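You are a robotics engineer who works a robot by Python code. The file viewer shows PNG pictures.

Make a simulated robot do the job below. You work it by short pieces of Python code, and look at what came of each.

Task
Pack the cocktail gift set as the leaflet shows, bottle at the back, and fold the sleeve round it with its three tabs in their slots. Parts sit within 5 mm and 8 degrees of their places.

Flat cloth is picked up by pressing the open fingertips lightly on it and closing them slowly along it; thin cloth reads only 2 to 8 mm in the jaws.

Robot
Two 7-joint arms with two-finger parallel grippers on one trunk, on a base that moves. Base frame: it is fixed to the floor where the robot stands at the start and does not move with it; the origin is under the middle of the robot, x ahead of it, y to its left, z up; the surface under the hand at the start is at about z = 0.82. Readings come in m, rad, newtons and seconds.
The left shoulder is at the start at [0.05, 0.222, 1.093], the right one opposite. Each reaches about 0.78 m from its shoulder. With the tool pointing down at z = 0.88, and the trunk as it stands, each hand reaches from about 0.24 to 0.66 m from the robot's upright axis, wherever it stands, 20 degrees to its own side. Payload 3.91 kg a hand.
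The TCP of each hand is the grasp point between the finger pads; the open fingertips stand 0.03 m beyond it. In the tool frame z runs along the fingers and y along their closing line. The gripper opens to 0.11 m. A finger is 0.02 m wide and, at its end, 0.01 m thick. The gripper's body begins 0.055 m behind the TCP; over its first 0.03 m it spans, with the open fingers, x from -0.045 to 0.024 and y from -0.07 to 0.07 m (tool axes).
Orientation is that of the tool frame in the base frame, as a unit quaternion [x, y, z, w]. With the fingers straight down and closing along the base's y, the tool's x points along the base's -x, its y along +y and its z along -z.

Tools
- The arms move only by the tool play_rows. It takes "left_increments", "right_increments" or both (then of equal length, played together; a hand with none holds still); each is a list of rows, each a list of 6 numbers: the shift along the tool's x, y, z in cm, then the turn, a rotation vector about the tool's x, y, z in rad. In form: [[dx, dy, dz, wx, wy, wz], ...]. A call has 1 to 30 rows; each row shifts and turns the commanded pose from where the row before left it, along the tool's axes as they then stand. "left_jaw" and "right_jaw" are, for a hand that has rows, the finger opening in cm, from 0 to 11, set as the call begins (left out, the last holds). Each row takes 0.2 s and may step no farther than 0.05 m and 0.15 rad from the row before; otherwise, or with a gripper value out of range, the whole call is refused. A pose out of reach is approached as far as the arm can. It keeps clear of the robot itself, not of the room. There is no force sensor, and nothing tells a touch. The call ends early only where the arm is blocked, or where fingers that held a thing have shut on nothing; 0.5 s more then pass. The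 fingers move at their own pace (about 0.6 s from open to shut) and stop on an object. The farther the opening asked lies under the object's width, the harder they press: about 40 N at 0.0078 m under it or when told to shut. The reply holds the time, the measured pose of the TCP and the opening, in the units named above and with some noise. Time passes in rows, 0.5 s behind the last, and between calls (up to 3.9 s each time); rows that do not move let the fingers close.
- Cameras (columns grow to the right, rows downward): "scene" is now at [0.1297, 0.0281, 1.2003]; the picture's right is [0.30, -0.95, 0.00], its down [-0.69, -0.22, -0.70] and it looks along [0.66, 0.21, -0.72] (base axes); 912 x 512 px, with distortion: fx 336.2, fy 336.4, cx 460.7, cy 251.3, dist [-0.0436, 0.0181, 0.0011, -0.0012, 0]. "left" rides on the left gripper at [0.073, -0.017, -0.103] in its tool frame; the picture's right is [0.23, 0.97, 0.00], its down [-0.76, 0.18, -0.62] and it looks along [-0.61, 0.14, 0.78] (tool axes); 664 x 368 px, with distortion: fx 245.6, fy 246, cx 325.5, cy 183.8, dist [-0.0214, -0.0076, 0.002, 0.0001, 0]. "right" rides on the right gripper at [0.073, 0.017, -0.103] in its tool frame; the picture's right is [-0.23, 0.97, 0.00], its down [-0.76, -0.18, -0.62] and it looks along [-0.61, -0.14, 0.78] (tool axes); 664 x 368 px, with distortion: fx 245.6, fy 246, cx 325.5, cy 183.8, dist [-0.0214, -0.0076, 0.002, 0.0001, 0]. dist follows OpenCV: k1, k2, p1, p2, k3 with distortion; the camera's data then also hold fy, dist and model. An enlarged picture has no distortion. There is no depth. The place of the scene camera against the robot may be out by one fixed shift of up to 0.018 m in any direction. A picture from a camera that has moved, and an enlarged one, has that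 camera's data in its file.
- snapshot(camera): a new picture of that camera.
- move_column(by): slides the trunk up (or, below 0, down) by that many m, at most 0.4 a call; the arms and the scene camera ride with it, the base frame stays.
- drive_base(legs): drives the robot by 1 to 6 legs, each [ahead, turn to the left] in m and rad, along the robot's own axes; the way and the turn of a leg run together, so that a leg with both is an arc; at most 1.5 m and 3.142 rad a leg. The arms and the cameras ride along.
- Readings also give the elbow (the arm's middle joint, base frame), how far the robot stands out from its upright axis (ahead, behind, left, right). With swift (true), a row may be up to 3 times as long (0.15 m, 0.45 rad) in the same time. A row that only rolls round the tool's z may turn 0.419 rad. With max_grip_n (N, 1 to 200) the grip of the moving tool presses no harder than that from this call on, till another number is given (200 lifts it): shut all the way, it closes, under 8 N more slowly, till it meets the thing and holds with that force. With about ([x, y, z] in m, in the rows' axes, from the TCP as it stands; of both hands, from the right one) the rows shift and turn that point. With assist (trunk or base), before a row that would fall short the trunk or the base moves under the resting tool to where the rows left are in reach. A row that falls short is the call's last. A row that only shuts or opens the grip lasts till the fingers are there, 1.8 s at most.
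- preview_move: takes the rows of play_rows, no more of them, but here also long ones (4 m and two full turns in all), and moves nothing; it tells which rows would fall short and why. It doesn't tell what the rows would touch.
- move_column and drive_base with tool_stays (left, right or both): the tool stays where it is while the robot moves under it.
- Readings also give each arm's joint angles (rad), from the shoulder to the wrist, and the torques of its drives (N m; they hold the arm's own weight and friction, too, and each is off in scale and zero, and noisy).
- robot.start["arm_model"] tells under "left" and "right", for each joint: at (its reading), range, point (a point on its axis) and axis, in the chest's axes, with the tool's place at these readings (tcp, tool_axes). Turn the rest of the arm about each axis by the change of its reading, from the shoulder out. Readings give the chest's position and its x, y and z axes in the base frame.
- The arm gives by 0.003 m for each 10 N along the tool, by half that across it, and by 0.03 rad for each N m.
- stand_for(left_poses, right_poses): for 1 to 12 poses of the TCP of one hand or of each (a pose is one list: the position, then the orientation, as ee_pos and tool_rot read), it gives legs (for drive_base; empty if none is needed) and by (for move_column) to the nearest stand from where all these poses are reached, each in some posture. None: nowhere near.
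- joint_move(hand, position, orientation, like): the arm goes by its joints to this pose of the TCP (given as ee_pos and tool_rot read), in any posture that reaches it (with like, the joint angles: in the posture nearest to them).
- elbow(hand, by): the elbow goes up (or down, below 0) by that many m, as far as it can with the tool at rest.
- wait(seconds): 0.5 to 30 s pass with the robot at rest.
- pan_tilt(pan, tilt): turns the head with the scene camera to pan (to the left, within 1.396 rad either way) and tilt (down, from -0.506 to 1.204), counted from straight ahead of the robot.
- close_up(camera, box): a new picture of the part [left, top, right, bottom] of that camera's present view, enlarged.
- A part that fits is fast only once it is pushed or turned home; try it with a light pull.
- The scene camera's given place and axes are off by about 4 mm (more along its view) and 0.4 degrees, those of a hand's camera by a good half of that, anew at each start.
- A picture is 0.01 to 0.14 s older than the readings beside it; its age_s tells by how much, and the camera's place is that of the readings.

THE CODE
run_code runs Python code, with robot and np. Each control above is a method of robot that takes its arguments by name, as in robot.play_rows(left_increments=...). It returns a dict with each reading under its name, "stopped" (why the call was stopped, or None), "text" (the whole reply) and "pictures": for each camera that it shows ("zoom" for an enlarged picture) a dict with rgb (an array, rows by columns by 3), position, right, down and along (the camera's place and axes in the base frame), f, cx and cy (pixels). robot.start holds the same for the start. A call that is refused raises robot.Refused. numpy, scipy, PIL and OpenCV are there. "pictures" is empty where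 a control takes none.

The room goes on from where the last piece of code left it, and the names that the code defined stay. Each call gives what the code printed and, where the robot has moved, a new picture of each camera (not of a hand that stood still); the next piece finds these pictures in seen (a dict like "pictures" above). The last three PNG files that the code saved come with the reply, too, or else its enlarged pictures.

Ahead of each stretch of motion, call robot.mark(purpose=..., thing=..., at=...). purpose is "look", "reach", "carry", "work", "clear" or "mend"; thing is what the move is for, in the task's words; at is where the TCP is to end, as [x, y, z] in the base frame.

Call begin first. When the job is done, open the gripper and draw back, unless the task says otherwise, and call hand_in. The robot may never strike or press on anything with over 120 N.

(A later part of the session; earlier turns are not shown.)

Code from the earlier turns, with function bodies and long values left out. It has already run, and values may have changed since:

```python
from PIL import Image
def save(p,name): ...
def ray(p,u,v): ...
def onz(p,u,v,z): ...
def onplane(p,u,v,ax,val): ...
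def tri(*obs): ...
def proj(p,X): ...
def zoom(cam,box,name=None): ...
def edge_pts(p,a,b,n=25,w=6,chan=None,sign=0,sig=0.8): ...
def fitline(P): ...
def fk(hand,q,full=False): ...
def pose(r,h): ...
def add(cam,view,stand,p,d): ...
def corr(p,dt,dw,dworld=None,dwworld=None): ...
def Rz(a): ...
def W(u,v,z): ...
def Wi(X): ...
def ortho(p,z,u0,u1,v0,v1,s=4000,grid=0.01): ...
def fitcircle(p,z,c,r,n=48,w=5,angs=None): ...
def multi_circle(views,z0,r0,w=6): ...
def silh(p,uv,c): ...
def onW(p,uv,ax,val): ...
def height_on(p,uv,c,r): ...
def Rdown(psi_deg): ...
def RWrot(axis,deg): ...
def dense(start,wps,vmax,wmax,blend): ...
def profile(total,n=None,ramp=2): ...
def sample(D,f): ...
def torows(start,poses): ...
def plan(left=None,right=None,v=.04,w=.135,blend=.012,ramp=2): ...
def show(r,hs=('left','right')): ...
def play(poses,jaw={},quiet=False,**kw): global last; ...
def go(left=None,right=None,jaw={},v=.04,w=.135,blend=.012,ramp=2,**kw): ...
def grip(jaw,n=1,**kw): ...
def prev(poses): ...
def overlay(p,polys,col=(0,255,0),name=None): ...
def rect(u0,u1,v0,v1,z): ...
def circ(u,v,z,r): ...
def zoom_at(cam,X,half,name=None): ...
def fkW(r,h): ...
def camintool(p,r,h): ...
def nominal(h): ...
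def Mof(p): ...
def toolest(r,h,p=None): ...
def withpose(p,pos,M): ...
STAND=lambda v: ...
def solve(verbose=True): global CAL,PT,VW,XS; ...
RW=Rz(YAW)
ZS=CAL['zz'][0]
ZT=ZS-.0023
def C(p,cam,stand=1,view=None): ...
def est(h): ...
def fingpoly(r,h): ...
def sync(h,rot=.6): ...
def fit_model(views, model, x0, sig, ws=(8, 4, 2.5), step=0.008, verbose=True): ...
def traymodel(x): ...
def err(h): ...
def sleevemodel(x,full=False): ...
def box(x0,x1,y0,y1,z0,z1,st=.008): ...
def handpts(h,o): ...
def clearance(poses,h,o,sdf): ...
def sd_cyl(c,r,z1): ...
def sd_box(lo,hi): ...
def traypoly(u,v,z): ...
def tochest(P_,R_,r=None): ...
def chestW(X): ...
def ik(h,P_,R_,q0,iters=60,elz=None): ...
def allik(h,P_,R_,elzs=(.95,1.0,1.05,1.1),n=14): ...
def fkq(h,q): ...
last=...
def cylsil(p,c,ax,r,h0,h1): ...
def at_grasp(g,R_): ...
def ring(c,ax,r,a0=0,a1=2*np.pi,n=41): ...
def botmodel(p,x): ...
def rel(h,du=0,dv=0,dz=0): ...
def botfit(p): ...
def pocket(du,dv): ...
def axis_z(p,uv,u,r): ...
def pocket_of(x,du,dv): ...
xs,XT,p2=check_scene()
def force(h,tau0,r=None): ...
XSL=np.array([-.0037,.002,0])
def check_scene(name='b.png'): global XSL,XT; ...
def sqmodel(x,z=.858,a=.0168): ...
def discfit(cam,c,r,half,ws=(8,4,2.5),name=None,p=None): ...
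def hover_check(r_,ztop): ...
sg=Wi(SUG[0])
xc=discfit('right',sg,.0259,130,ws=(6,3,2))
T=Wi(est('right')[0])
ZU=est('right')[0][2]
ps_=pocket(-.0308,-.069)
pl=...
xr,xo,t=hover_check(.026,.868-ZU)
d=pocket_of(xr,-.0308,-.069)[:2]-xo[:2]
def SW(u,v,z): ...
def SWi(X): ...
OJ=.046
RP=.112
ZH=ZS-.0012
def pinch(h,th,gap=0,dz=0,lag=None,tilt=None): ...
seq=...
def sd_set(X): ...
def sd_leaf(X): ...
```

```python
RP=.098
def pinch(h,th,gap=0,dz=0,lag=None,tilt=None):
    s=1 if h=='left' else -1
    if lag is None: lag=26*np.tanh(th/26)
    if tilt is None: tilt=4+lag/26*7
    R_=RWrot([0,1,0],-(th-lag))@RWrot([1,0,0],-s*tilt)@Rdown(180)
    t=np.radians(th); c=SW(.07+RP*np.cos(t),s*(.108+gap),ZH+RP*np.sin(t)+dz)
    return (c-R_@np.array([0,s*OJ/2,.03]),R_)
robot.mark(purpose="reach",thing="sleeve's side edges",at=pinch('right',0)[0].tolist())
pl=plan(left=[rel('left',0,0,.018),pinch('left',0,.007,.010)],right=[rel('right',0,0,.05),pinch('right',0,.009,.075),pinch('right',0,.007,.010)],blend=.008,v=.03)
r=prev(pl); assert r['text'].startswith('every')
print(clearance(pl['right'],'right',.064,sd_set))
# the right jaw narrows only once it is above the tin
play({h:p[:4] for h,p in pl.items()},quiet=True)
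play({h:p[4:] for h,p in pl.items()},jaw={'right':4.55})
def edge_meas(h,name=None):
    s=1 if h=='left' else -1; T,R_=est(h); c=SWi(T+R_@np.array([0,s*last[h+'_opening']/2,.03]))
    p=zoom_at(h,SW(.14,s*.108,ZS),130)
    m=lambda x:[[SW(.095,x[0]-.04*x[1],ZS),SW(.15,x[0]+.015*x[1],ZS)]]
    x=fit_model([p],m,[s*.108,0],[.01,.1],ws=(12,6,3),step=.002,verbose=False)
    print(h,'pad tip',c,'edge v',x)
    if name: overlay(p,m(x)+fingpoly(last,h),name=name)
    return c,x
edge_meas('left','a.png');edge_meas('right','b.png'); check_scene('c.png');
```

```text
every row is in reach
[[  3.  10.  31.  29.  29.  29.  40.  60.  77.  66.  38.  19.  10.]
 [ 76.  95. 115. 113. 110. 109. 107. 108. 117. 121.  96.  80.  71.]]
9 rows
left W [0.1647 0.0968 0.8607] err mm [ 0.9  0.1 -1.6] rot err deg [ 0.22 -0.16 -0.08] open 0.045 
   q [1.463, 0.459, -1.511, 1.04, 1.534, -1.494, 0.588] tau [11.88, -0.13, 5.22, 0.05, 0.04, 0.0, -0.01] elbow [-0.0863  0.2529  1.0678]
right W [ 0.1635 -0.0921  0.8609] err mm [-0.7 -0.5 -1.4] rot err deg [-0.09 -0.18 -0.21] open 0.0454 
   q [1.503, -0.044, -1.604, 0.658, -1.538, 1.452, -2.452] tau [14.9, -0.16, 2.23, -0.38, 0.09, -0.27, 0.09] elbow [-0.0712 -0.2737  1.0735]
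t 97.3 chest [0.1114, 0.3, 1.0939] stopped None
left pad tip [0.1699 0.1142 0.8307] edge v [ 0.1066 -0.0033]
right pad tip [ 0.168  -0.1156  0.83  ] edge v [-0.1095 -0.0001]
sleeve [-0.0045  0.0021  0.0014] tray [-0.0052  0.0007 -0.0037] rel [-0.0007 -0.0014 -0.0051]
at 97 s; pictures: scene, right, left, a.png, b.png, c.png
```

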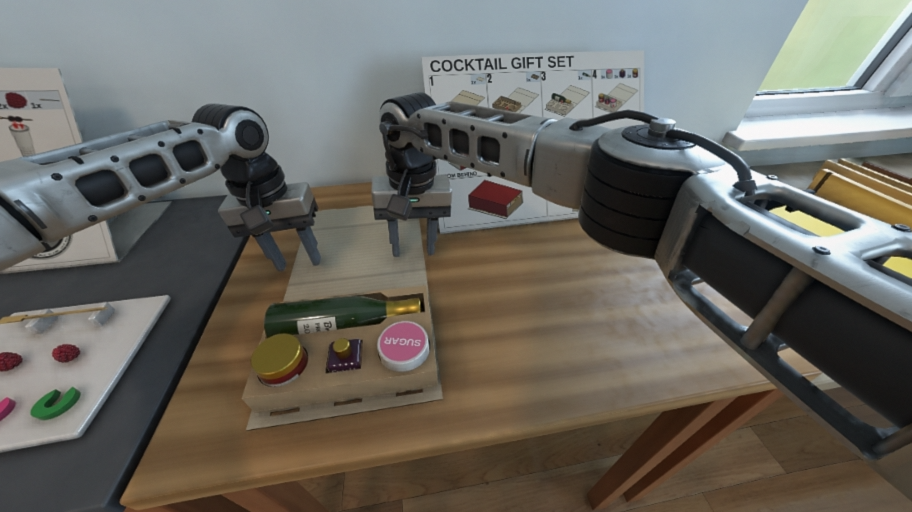

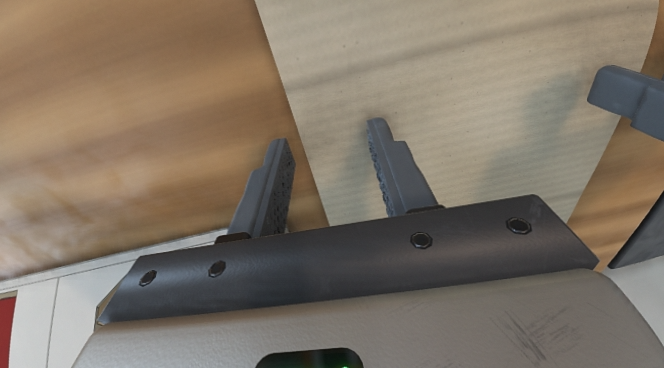

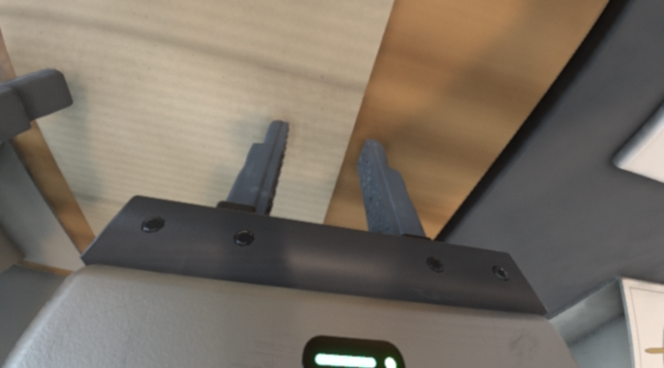

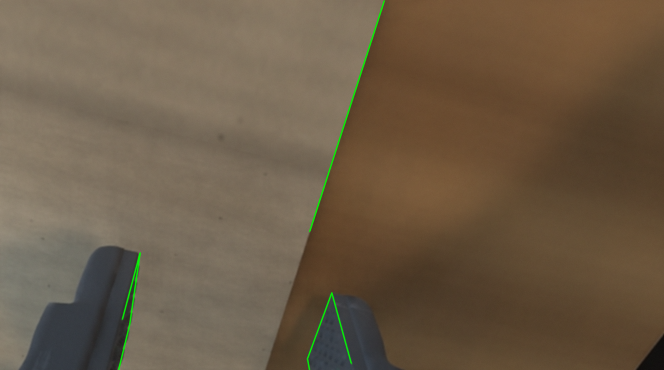

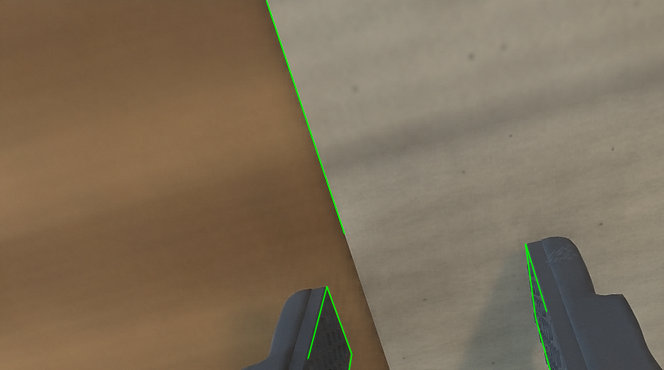

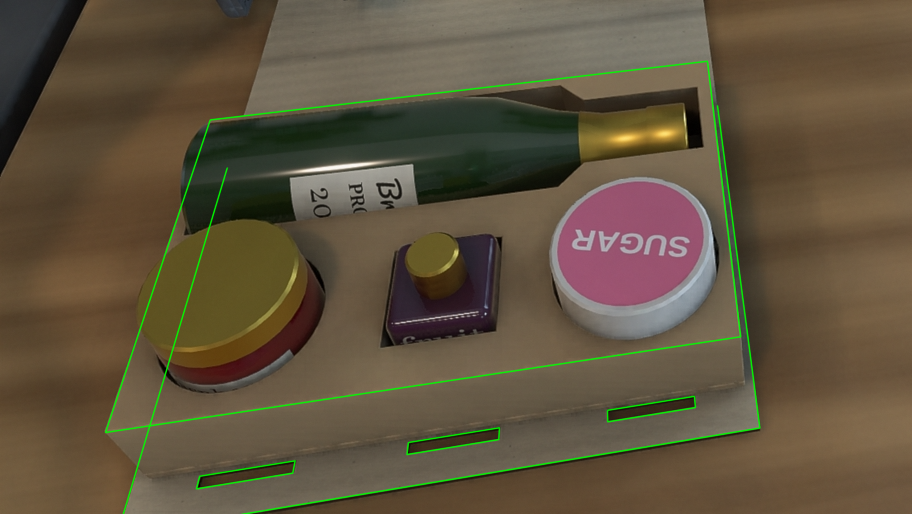

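```python
XSL=np.array([-.004,.0023,.0015])
TAU={h:last[h+'_joint torques'] for h in('left','right')}
G0={'left':-.0006,'right':.0009}; DZ={'left':-.0008,'right':-.0003}
def both(th,gap,dz=0): return {h:pinch(h,th,gap+G0[h],dz+DZ[h]) for h in G0}
def status():
    for h in G0:
        s=1 if h=='left' else -1; T,R_=est(h); print(h,'tip',SWi(T+R_@np.array([0,s*last[h+'_opening']/2,.03])),'F',force(h,TAU[h]).round(1))
b=both(0,.004); go(left=[b['left']],right=[b['right']],v=.006)
status(); edge_meas('left','a.png');edge_meas('right','b.png')
pa_=zoom_at('right',SW(.168,.1,.825),56); pb_=zoom_at('left',SW(.168,-.1,.825),56); Image.fromarray(np.hstack([pa_['rgb'],pb_['rgb']])).save('c.png')
```

```text
4 rows
left W [0.165  0.0941 0.852 ] err mm [1.2 1.  0.5] rot err deg [ 0.1  -0.05 -0.08] open 0.045 
   q [1.443, 0.45, -1.511, 1.031, 1.525, -1.477, 0.586] tau [10.73, 0.42, 4.73, 0.75, 0.14, 0.07, 0.09] elbow [-0.0857  0.2525  1.0608]
right W [ 0.1643 -0.0888  0.8516] err mm [ 0.1  0.7 -0.4] rot err deg [ 0.02 -0.29 -0.1 ] open 0.0452 
   q [1.485, -0.059, -1.611, 0.635, -1.541, 1.436, -2.459] tau [14.49, -0.64, 1.69, -1.37, -0.14, -0.31, -0.02] elbow [-0.0711 -0.2689  1.07  ]
t 98.4 chest [0.1111, 0.3, 1.094] stopped None
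left tip [0.1691 0.1115 0.821 ] F [-0.  -0.6 -2.1]
right tip [ 0.1684 -0.1125  0.8205] F [ 0.8 -0.6 -1.4]
left pad tip [0.1691 0.1115 0.821 ] edge v [ 0.107  -0.0035]
right pad tip [ 0.1684 -0.1125  0.8205] edge v [-0.1093 -0.0001]
at 98 s; pictures: scene, right, left, a.png, b.png, c.png
```

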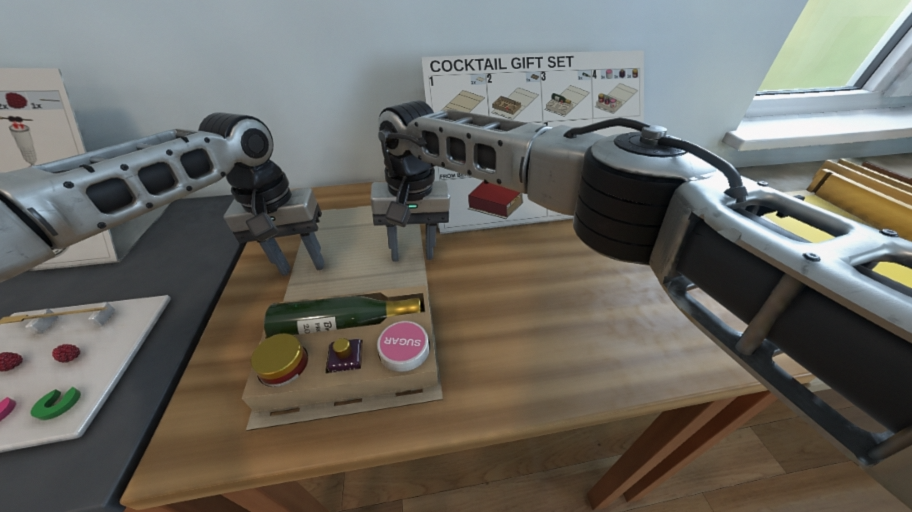

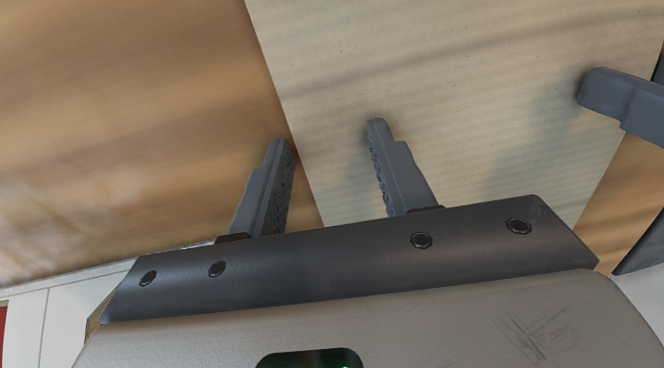

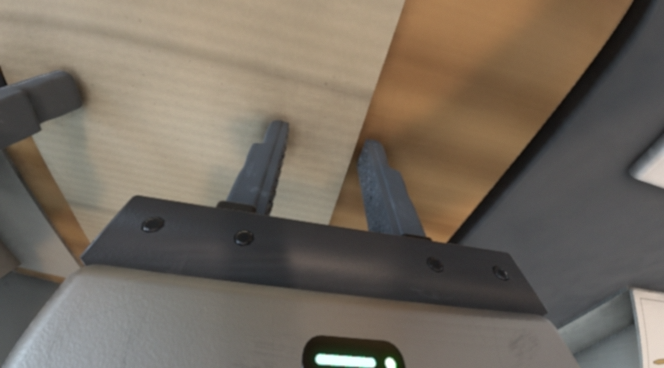

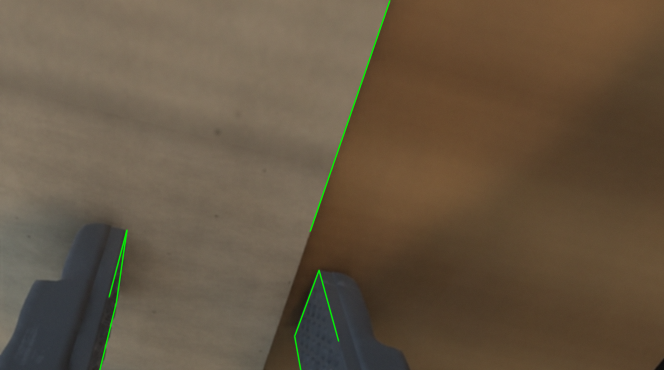

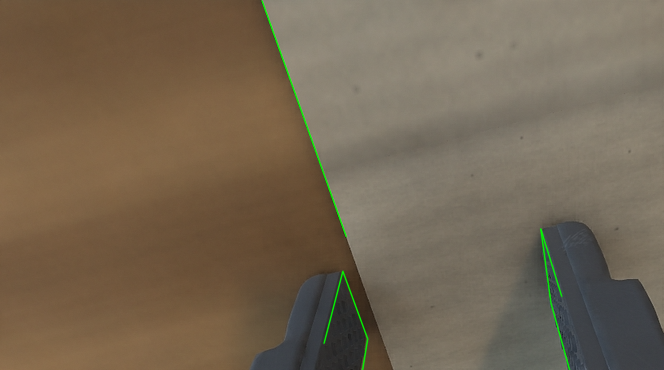

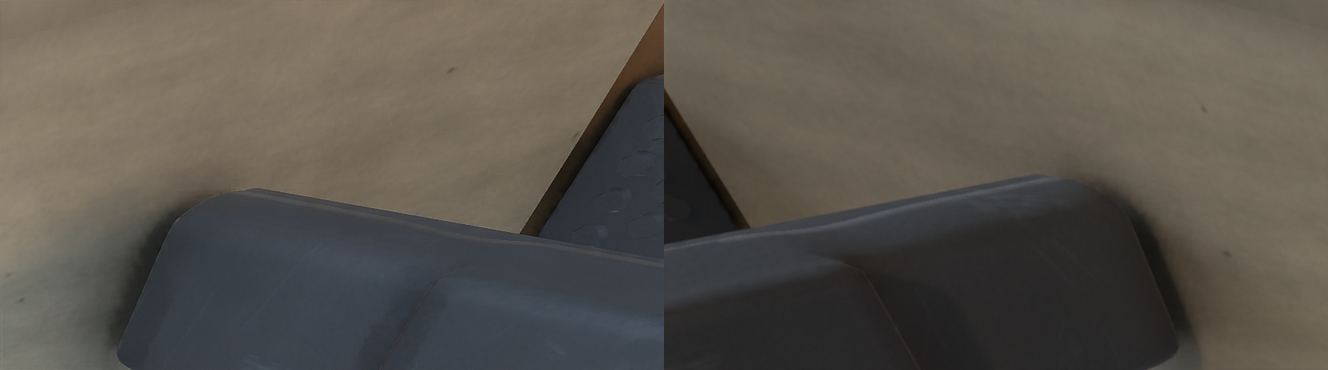

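```python
G0={'left':-.001,'right':.0014}
robot.mark(purpose="work",thing="sleeve (raise its back panel)",at=pinch('right',70)[0].tolist())
b=both(0,-.0035,-.0007); go(left=[b['left']],right=[b['right']],v=.004)
status(); edge_meas('left','a.png');edge_meas('right','b.png')
def cross(u=.168,z=.825,name='c.png'):
    pa_=zoom_at('right',SW(u-.008,.108,z),56); pb_=zoom_at('left',SW(u-.008,-.108,z),56); Image.fromarray(np.hstack([pa_['rgb'],pb_['rgb']])).save(name)
cross()
```

```text
4 rows
left W [0.164  0.0888 0.8515] err mm [0.2 3.6 0.7] rot err deg [ 0.56 -0.02  0.03] open 0.0453 
   q [1.443, 0.436, -1.511, 1.028, 1.518, -1.48, 0.6] tau [11.08, -2.36, 4.77, 1.01, 0.74, 0.4, 0.1] elbow [-0.0829  0.251   1.0574]
right W [ 0.1642 -0.0852  0.8527] err mm [ 0.1 -2.7  1.4] rot err deg [-0.44 -0.07 -0.32] open 0.0461 
   q [1.485, -0.086, -1.613, 0.597, -1.543, 1.442, -2.468] tau [14.68, -2.52, 2.3, 0.16, 0.51, -0.97, 0.0] elbow [-0.071  -0.2623  1.0688]
t 99.4 chest [0.1109, 0.3001, 1.0939] stopped None
left tip [0.1687 0.1067 0.8207] F [-0.3 -3.8 -2.3]
right tip [ 0.1684 -0.1092  0.8207] F [ 1.3  3.6 -1.6]
left pad tip [0.1687 0.1067 0.8207] edge v [ 0.1068 -0.0041]
right pad tip [ 0.1684 -0.1092  0.8207] edge v [-0.1093 -0.0013]
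at 99 s; pictures: scene, right, left, a.png, b.png, c.png
```

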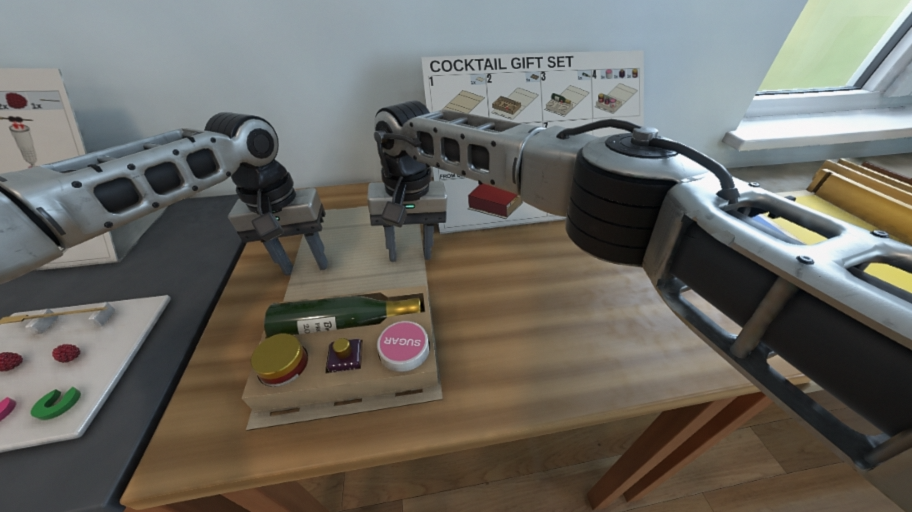

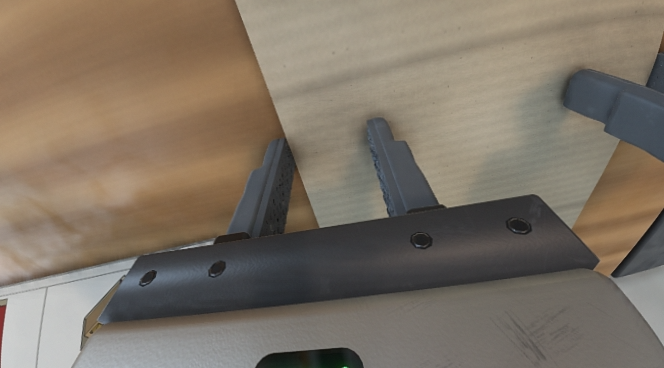

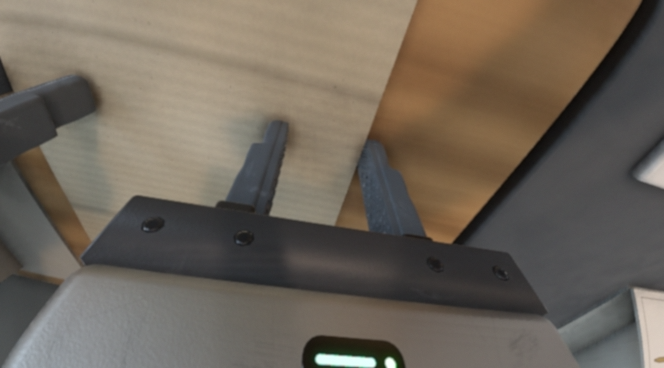

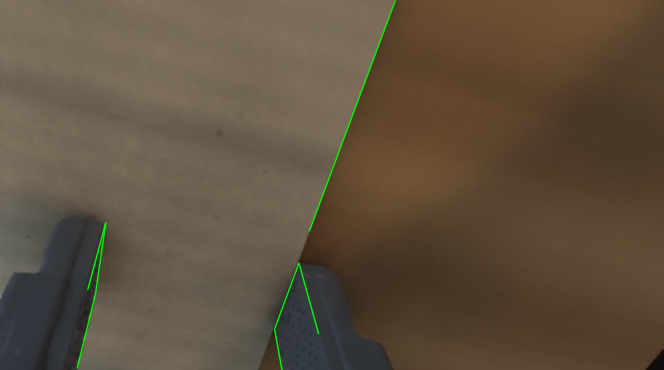

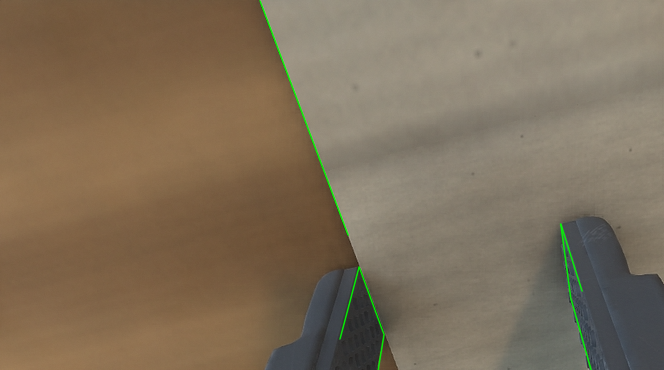

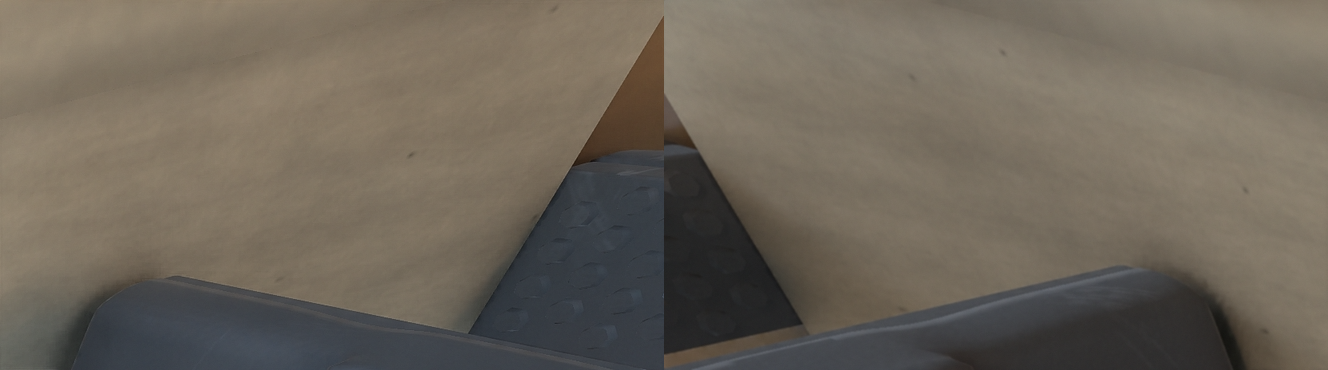

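```python
def pinch(h,th,gap=0,dz=0,lag=None,tilt=None):
    s=1 if h=='left' else -1
    if lag is None: lag=26*np.tanh(th/30)
    if tilt is None: tilt=4.7+lag/26*7.3
    R_=RWrot([0,1,0],-(th-lag))@RWrot([1,0,0],-s*tilt)@Rdown(180)
    t=np.radians(th); c=SW(.07+RP*np.cos(t),s*(.108+gap),ZH+RP*np.sin(t)+dz)
    return (c-R_@np.array([0,s*OJ/2,.03]),R_)
S=[both(0,-.0055,-.0007),both(0,-.007,-.0007),both(0,-.007,-.0005)]+[both(t,-.007) for t in(1,3,6,9.5,13,16.5,19.5,22)]
play({h:[s[h] for s in S] for h in G0})
status(); cross(.16,.86); zoom_at('scene',SW(.14,0,.87),160,'a.png'); check_scene();
```

```text
11 rows
left W [0.1536 0.0854 0.8903] err mm [0.2 0.8 0.5] rot err deg [ 0.07 -0.15  0.03] open 0.0453 
   q [1.482, 0.576, -1.477, 1.264, 1.545, -1.41, 0.682] tau [11.28, 0.03, 5.53, 0.57, -0.03, 0.24, 0.06] elbow [-0.1005  0.2854  1.0707]
right W [ 0.1556 -0.0825  0.8901] err mm [ 1.9 -0.6 -0.2] rot err deg [-0.18 -0.11  0.1 ] open 0.0455 
   q [1.541, 0.103, -1.576, 0.969, -1.56, 1.361, -2.3] tau [14.54, -0.74, 3.79, -0.59, 0.14, -0.35, -0.01] elbow [-0.0682 -0.318   1.0844]
t 102.1 chest [0.1114, 0.3, 1.0937] stopped None
left tip [0.1622 0.0999 0.8569] F [ 1.1 -0.6 -0.8]
right tip [ 0.1628 -0.1032  0.8574] F [-0.1  0.4  1.3]
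sleeve [-0.0045  0.0023  0.0017] tray [-0.0051  0.001  -0.0028] rel [-0.0007 -0.0013 -0.0045]
at 102 s; pictures: scene, right, left, c.png, a.png, b.png
```

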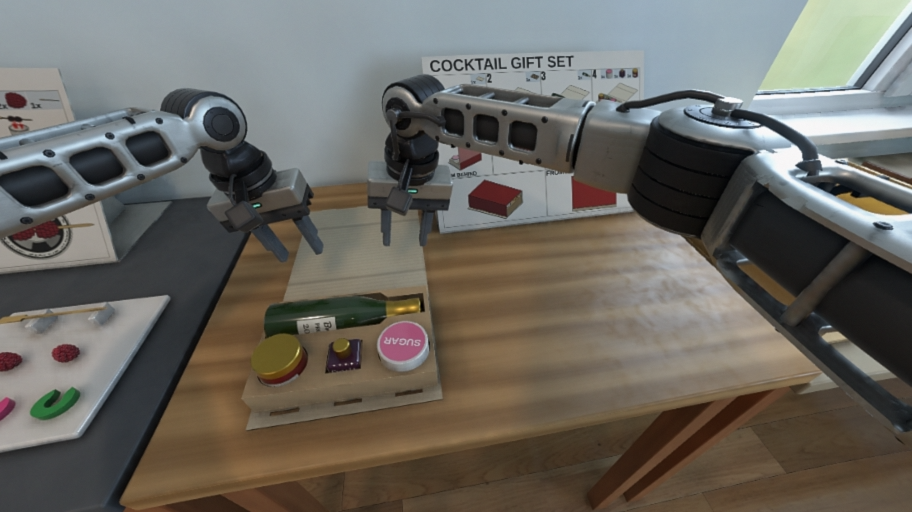

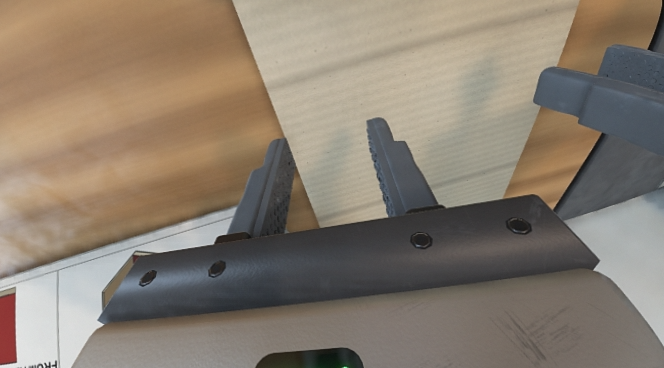

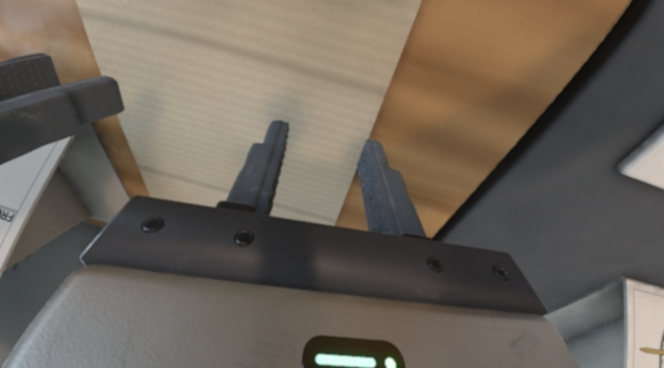

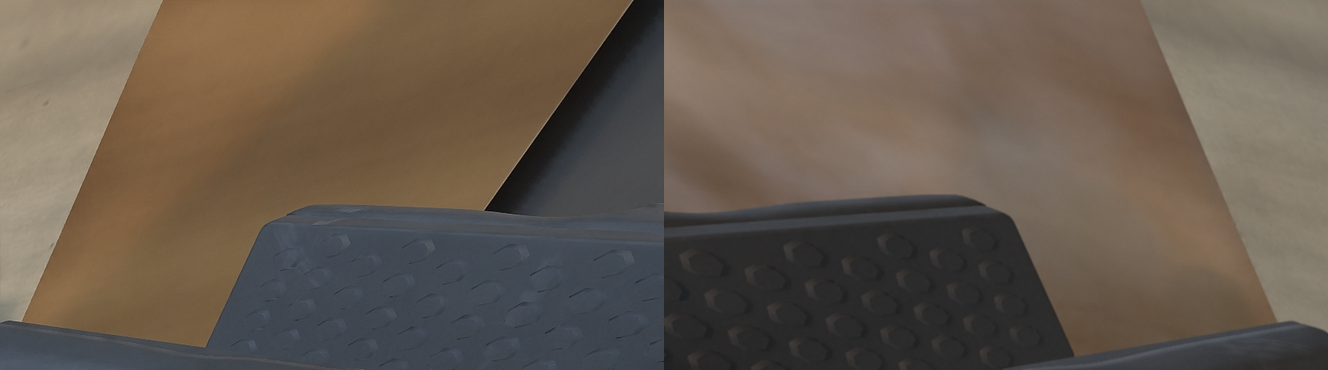

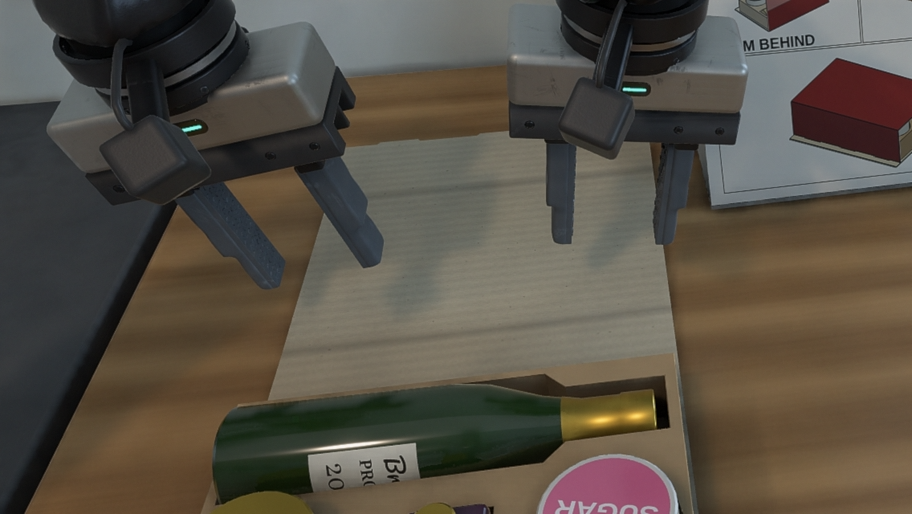

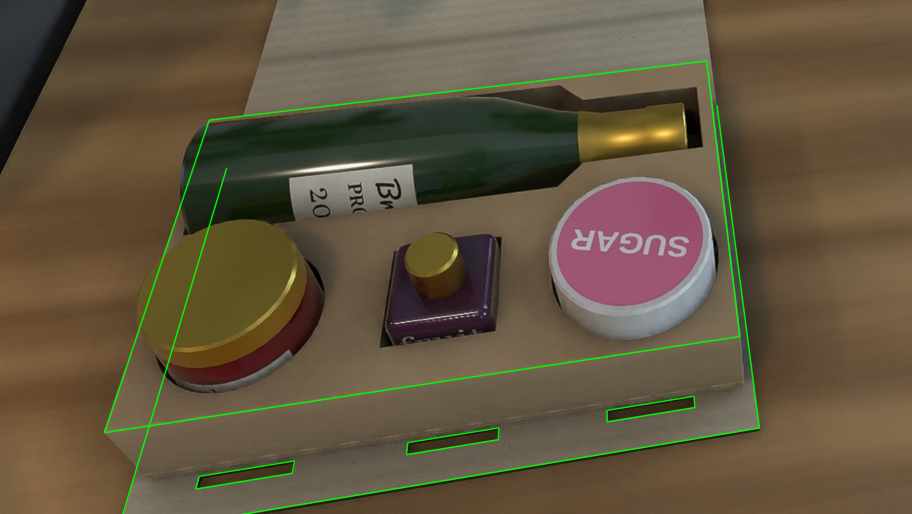

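```python
robot.mark(purpose="mend",thing="sleeve's side edges",at=pinch('right',0)[0].tolist())
def both(th,gap,dz=0,**k): return {h:pinch(h,th,gap+G0[h],dz+DZ[h],**k) for h in G0}
a=both(0,.004,.008,tilt=4);b=both(0,.003,-.0012,tilt=4)
go(left=[a['left'],b['left']],right=[a['right'],b['right']],v=.012,blend=.002,quiet=True); status()
b=both(0,-.007,-.0015,tilt=4.2); go(left=[b['left']],right=[b['right']],v=.004)
status(); edge_meas('left','a.png');edge_meas('right','b.png'); cross()
```

```text
left tip [0.169  0.1105 0.8211] F [ 1.1 -0.9 -4.4]
right tip [ 0.1684 -0.1128  0.8211] F [ 0.1 -0.5  0.1]
5 rows
left W [0.1643 0.0881 0.8517] err mm [0.9 6.3 1.6] rot err deg [1.21 0.11 0.14] open 0.0462 
   q [1.447, 0.435, -1.518, 1.028, 1.52, -1.48, 0.606] tau [9.92, -5.23, 5.82, 3.1, 2.04, 1.27, 0.01] elbow [-0.0829  0.2454  1.0617]
right W [ 0.1641 -0.0832  0.8517] err mm [ 0.3 -4.1  1.1] rot err deg [-0.99  0.14 -0.42] open 0.0468 
   q [1.485, -0.099, -1.614, 0.576, -1.545, 1.447, -2.471] tau [14.39, -5.01, 3.19, 1.46, 1.31, -1.6, -0.02] elbow [-0.0728 -0.2539  1.0667]
t 104.8 chest [0.1107, 0.3002, 1.0935] stopped None
left tip [0.1691 0.107  0.8208] F [ -0.4 -10.9  -4. ]
right tip [ 0.1688 -0.1079  0.8205] F [ 1.3  8.3 -2.2]
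left pad tip [0.1691 0.107  0.8208] edge v [ 0.1071 -0.0002]
right pad tip [ 0.1688 -0.1079  0.8205] edge v [-0.1081  0.0016]
at 105 s; pictures: scene, right, left, a.png, b.png, c.png
```

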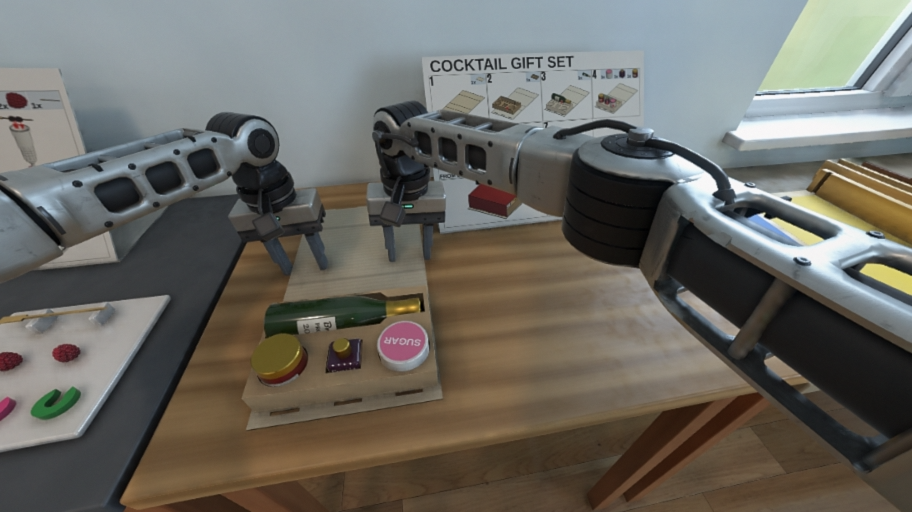

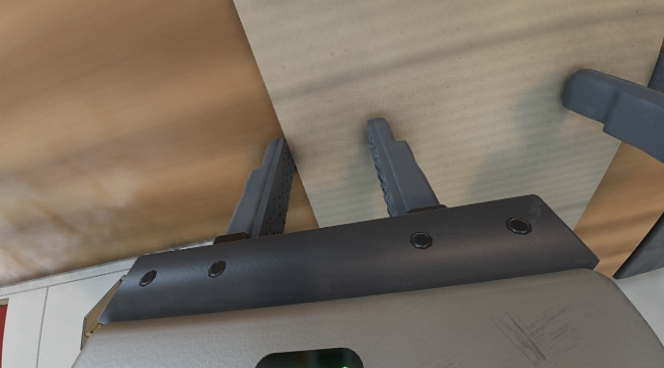

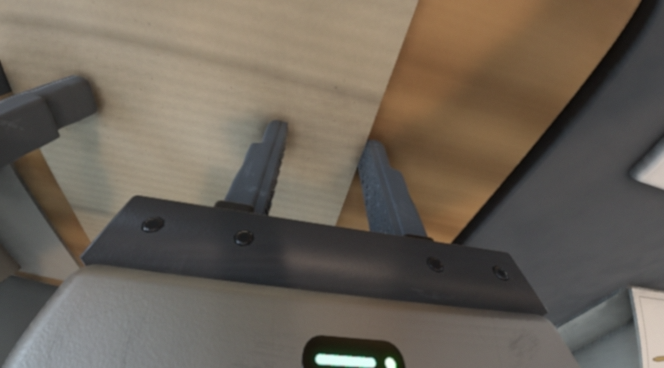

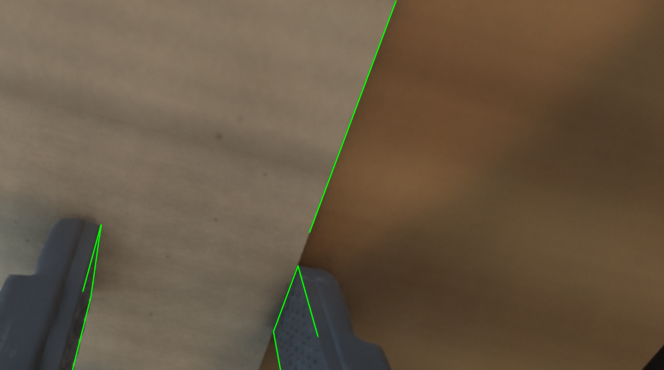

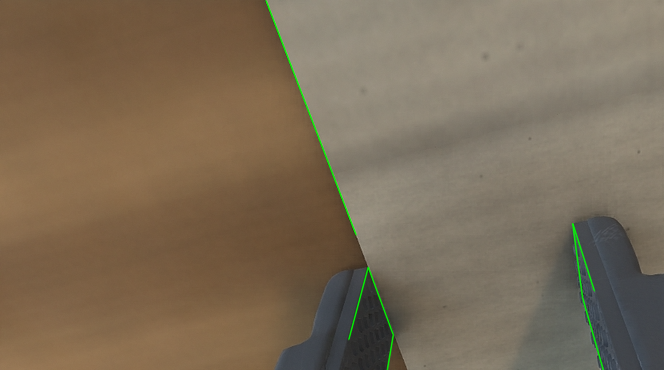

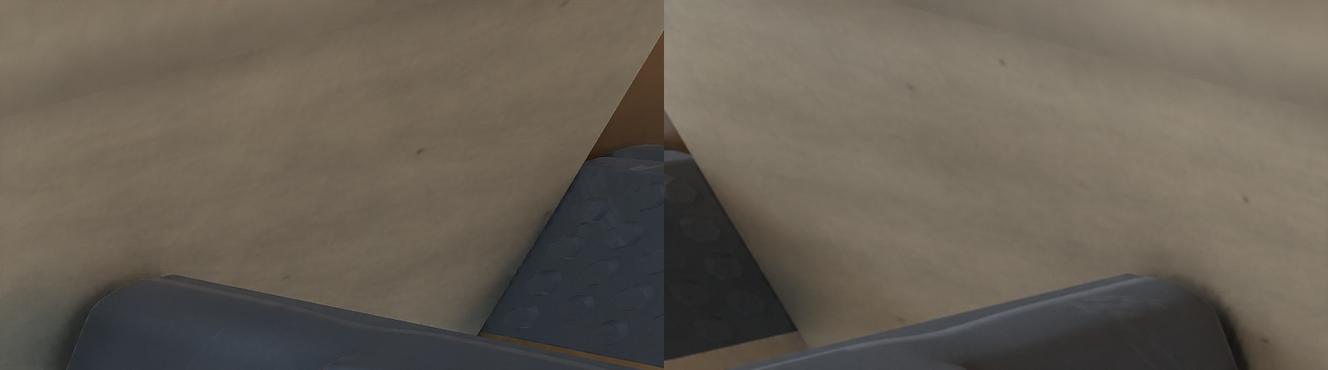

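```python
DZ={'left':-.0008,'right':-.0008}
S=[both(t,-.007,lag=0,tilt=4.4) for t in(1,2.7,4)]
play({h:[s[h] for s in S] for h in G0})
status(); cross(.168,.832); zoom_at('scene',SW(.2,0,.84),130,'a.png');zoom_at('scene',SW(.15,-.108,.83),76,'b.png');
```

```text
3 rows
left W [0.1632 0.0882 0.8559] err mm [ 2.2  6.3 -2.5] rot err deg [ 1.11 -0.02  0.33] open 0.0462 
   q [1.45, 0.492, -1.517, 1.15, 1.478, -1.435, 0.67] tau [11.53, -4.67, 7.31, 3.91, 2.05, 1.2, -0.01] elbow [-0.0885  0.2632  1.0601]
right W [ 0.1614 -0.0821  0.857 ] err mm [ 0.1 -2.9 -1.4] rot err deg [-1.25  0.11 -0.17] open 0.0469 
   q [1.503, -0.014, -1.632, 0.778, -1.585, 1.393, -2.36] tau [15.65, -5.26, 5.77, 2.07, 1.55, -1.71, 0.15] elbow [-0.0685 -0.2827  1.072 ]
t 105.8 chest [0.111, 0.3005, 1.0945] stopped None
left tip [0.1691 0.107  0.8257] F [ -1.5 -10.5   0.7]
right tip [ 0.168  -0.1076  0.8259] F [-0.3  9.3  2.8]
at 106 s; pictures: scene, right, left, c.png, a.png, b.png
```

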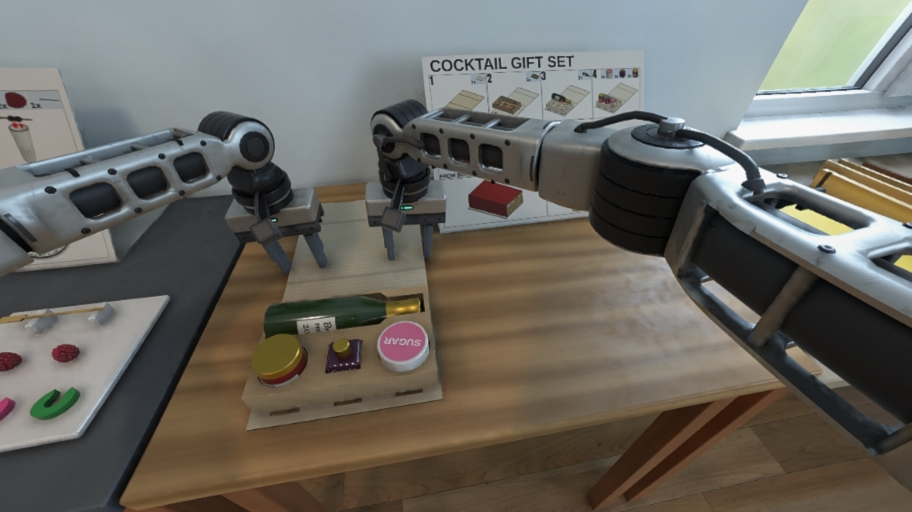

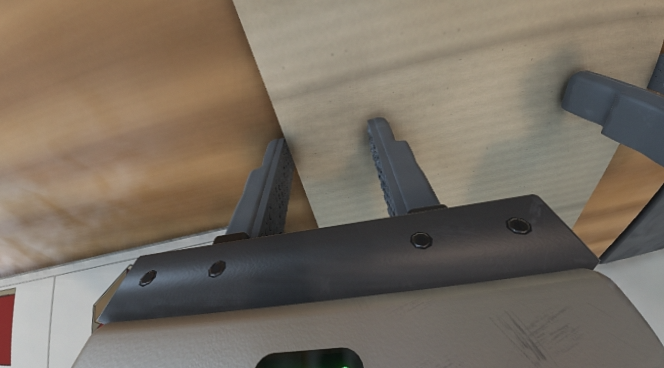

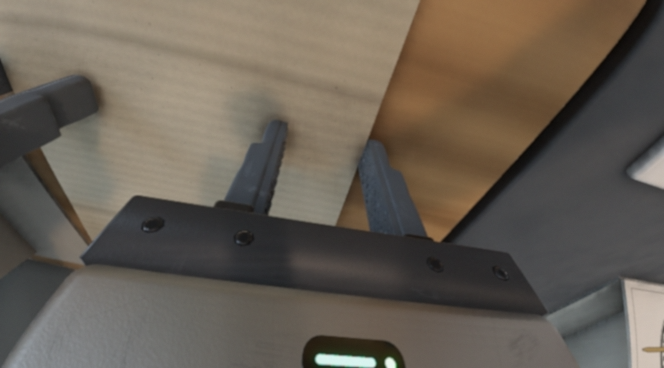

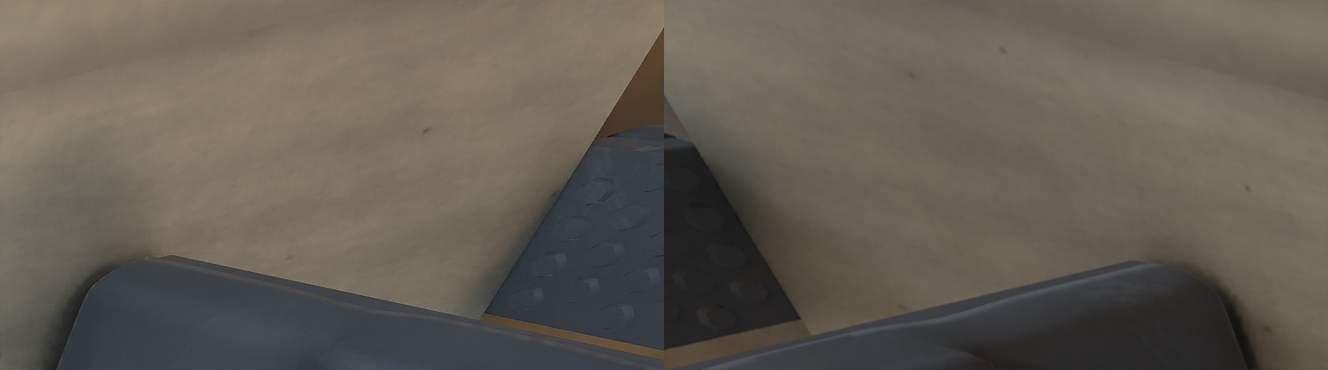

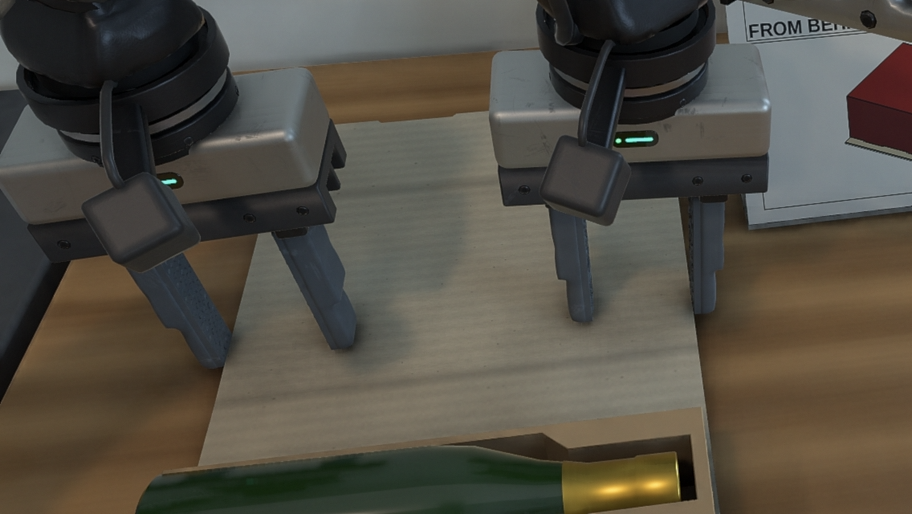

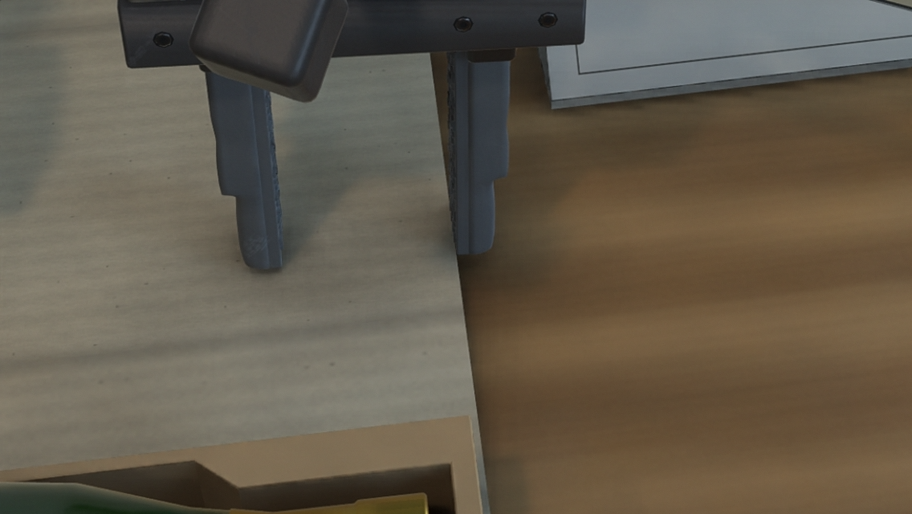

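```python
ths=(20,30,35,40,45,50,55)
for h in G0: print(ths,clearance([both(t,-.001,lag=0,tilt=3.4)[h] for t in ths],h,OJ,sd_set)[1])
S=[both(t,-.007,lag=0,tilt=4.4) for t in(5.2,7.5,10,12.5,14.8,16)]
play({h:[s[h] for s in S] for h in G0})
status(); cross(.165,.852); zoom_at('scene',SW(.2,0,.87),150,'a.png');check_scene();
```

```text
(20, 30, 35, 40, 45, 50, 55) [42. 30. 24. 16.  8.  0. -8.]
(20, 30, 35, 40, 45, 50, 55) [44. 34. 30. 23. 15.  6. -2.]
6 rows
left W [0.1529 0.0884 0.8746] err mm [ 2.1  6.5 -2.8] rot err deg [ 0.64 -0.15  0.12] open 0.0465 
   q [1.478, 0.637, -1.548, 1.459, 1.332, -1.295, 0.853] tau [10.45, -4.2, 7.74, 3.05, 1.28, 1.41, 0.02] elbow [-0.1106  0.3011  1.0695]
right W [ 0.1527 -0.0838  0.8752] err mm [ 1.5 -4.6 -2.2] rot err deg [-1.14  0.01 -0.45] open 0.0467 
   q [1.562, 0.14, -1.686, 1.166, -1.747, 1.267, -2.091] tau [15.07, -5.16, 7.14, 1.52, 1.0, -1.94, 0.02] elbow [-0.0672 -0.3289  1.0882]
t 107.4 chest [0.111, 0.3004, 1.0942] stopped None
left tip [0.1655 0.1068 0.8451] F [-0.3 -8.7  0.3]
right tip [ 0.1648 -0.1085  0.845 ] F [-1.3  8.7  4.4]
sleeve [-0.0048  0.002   0.0009] tray [-0.0054  0.0008 -0.0033] rel [-0.0006 -0.0012 -0.0042]
at 107 s; pictures: scene, right, left, c.png, a.png, b.png
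```

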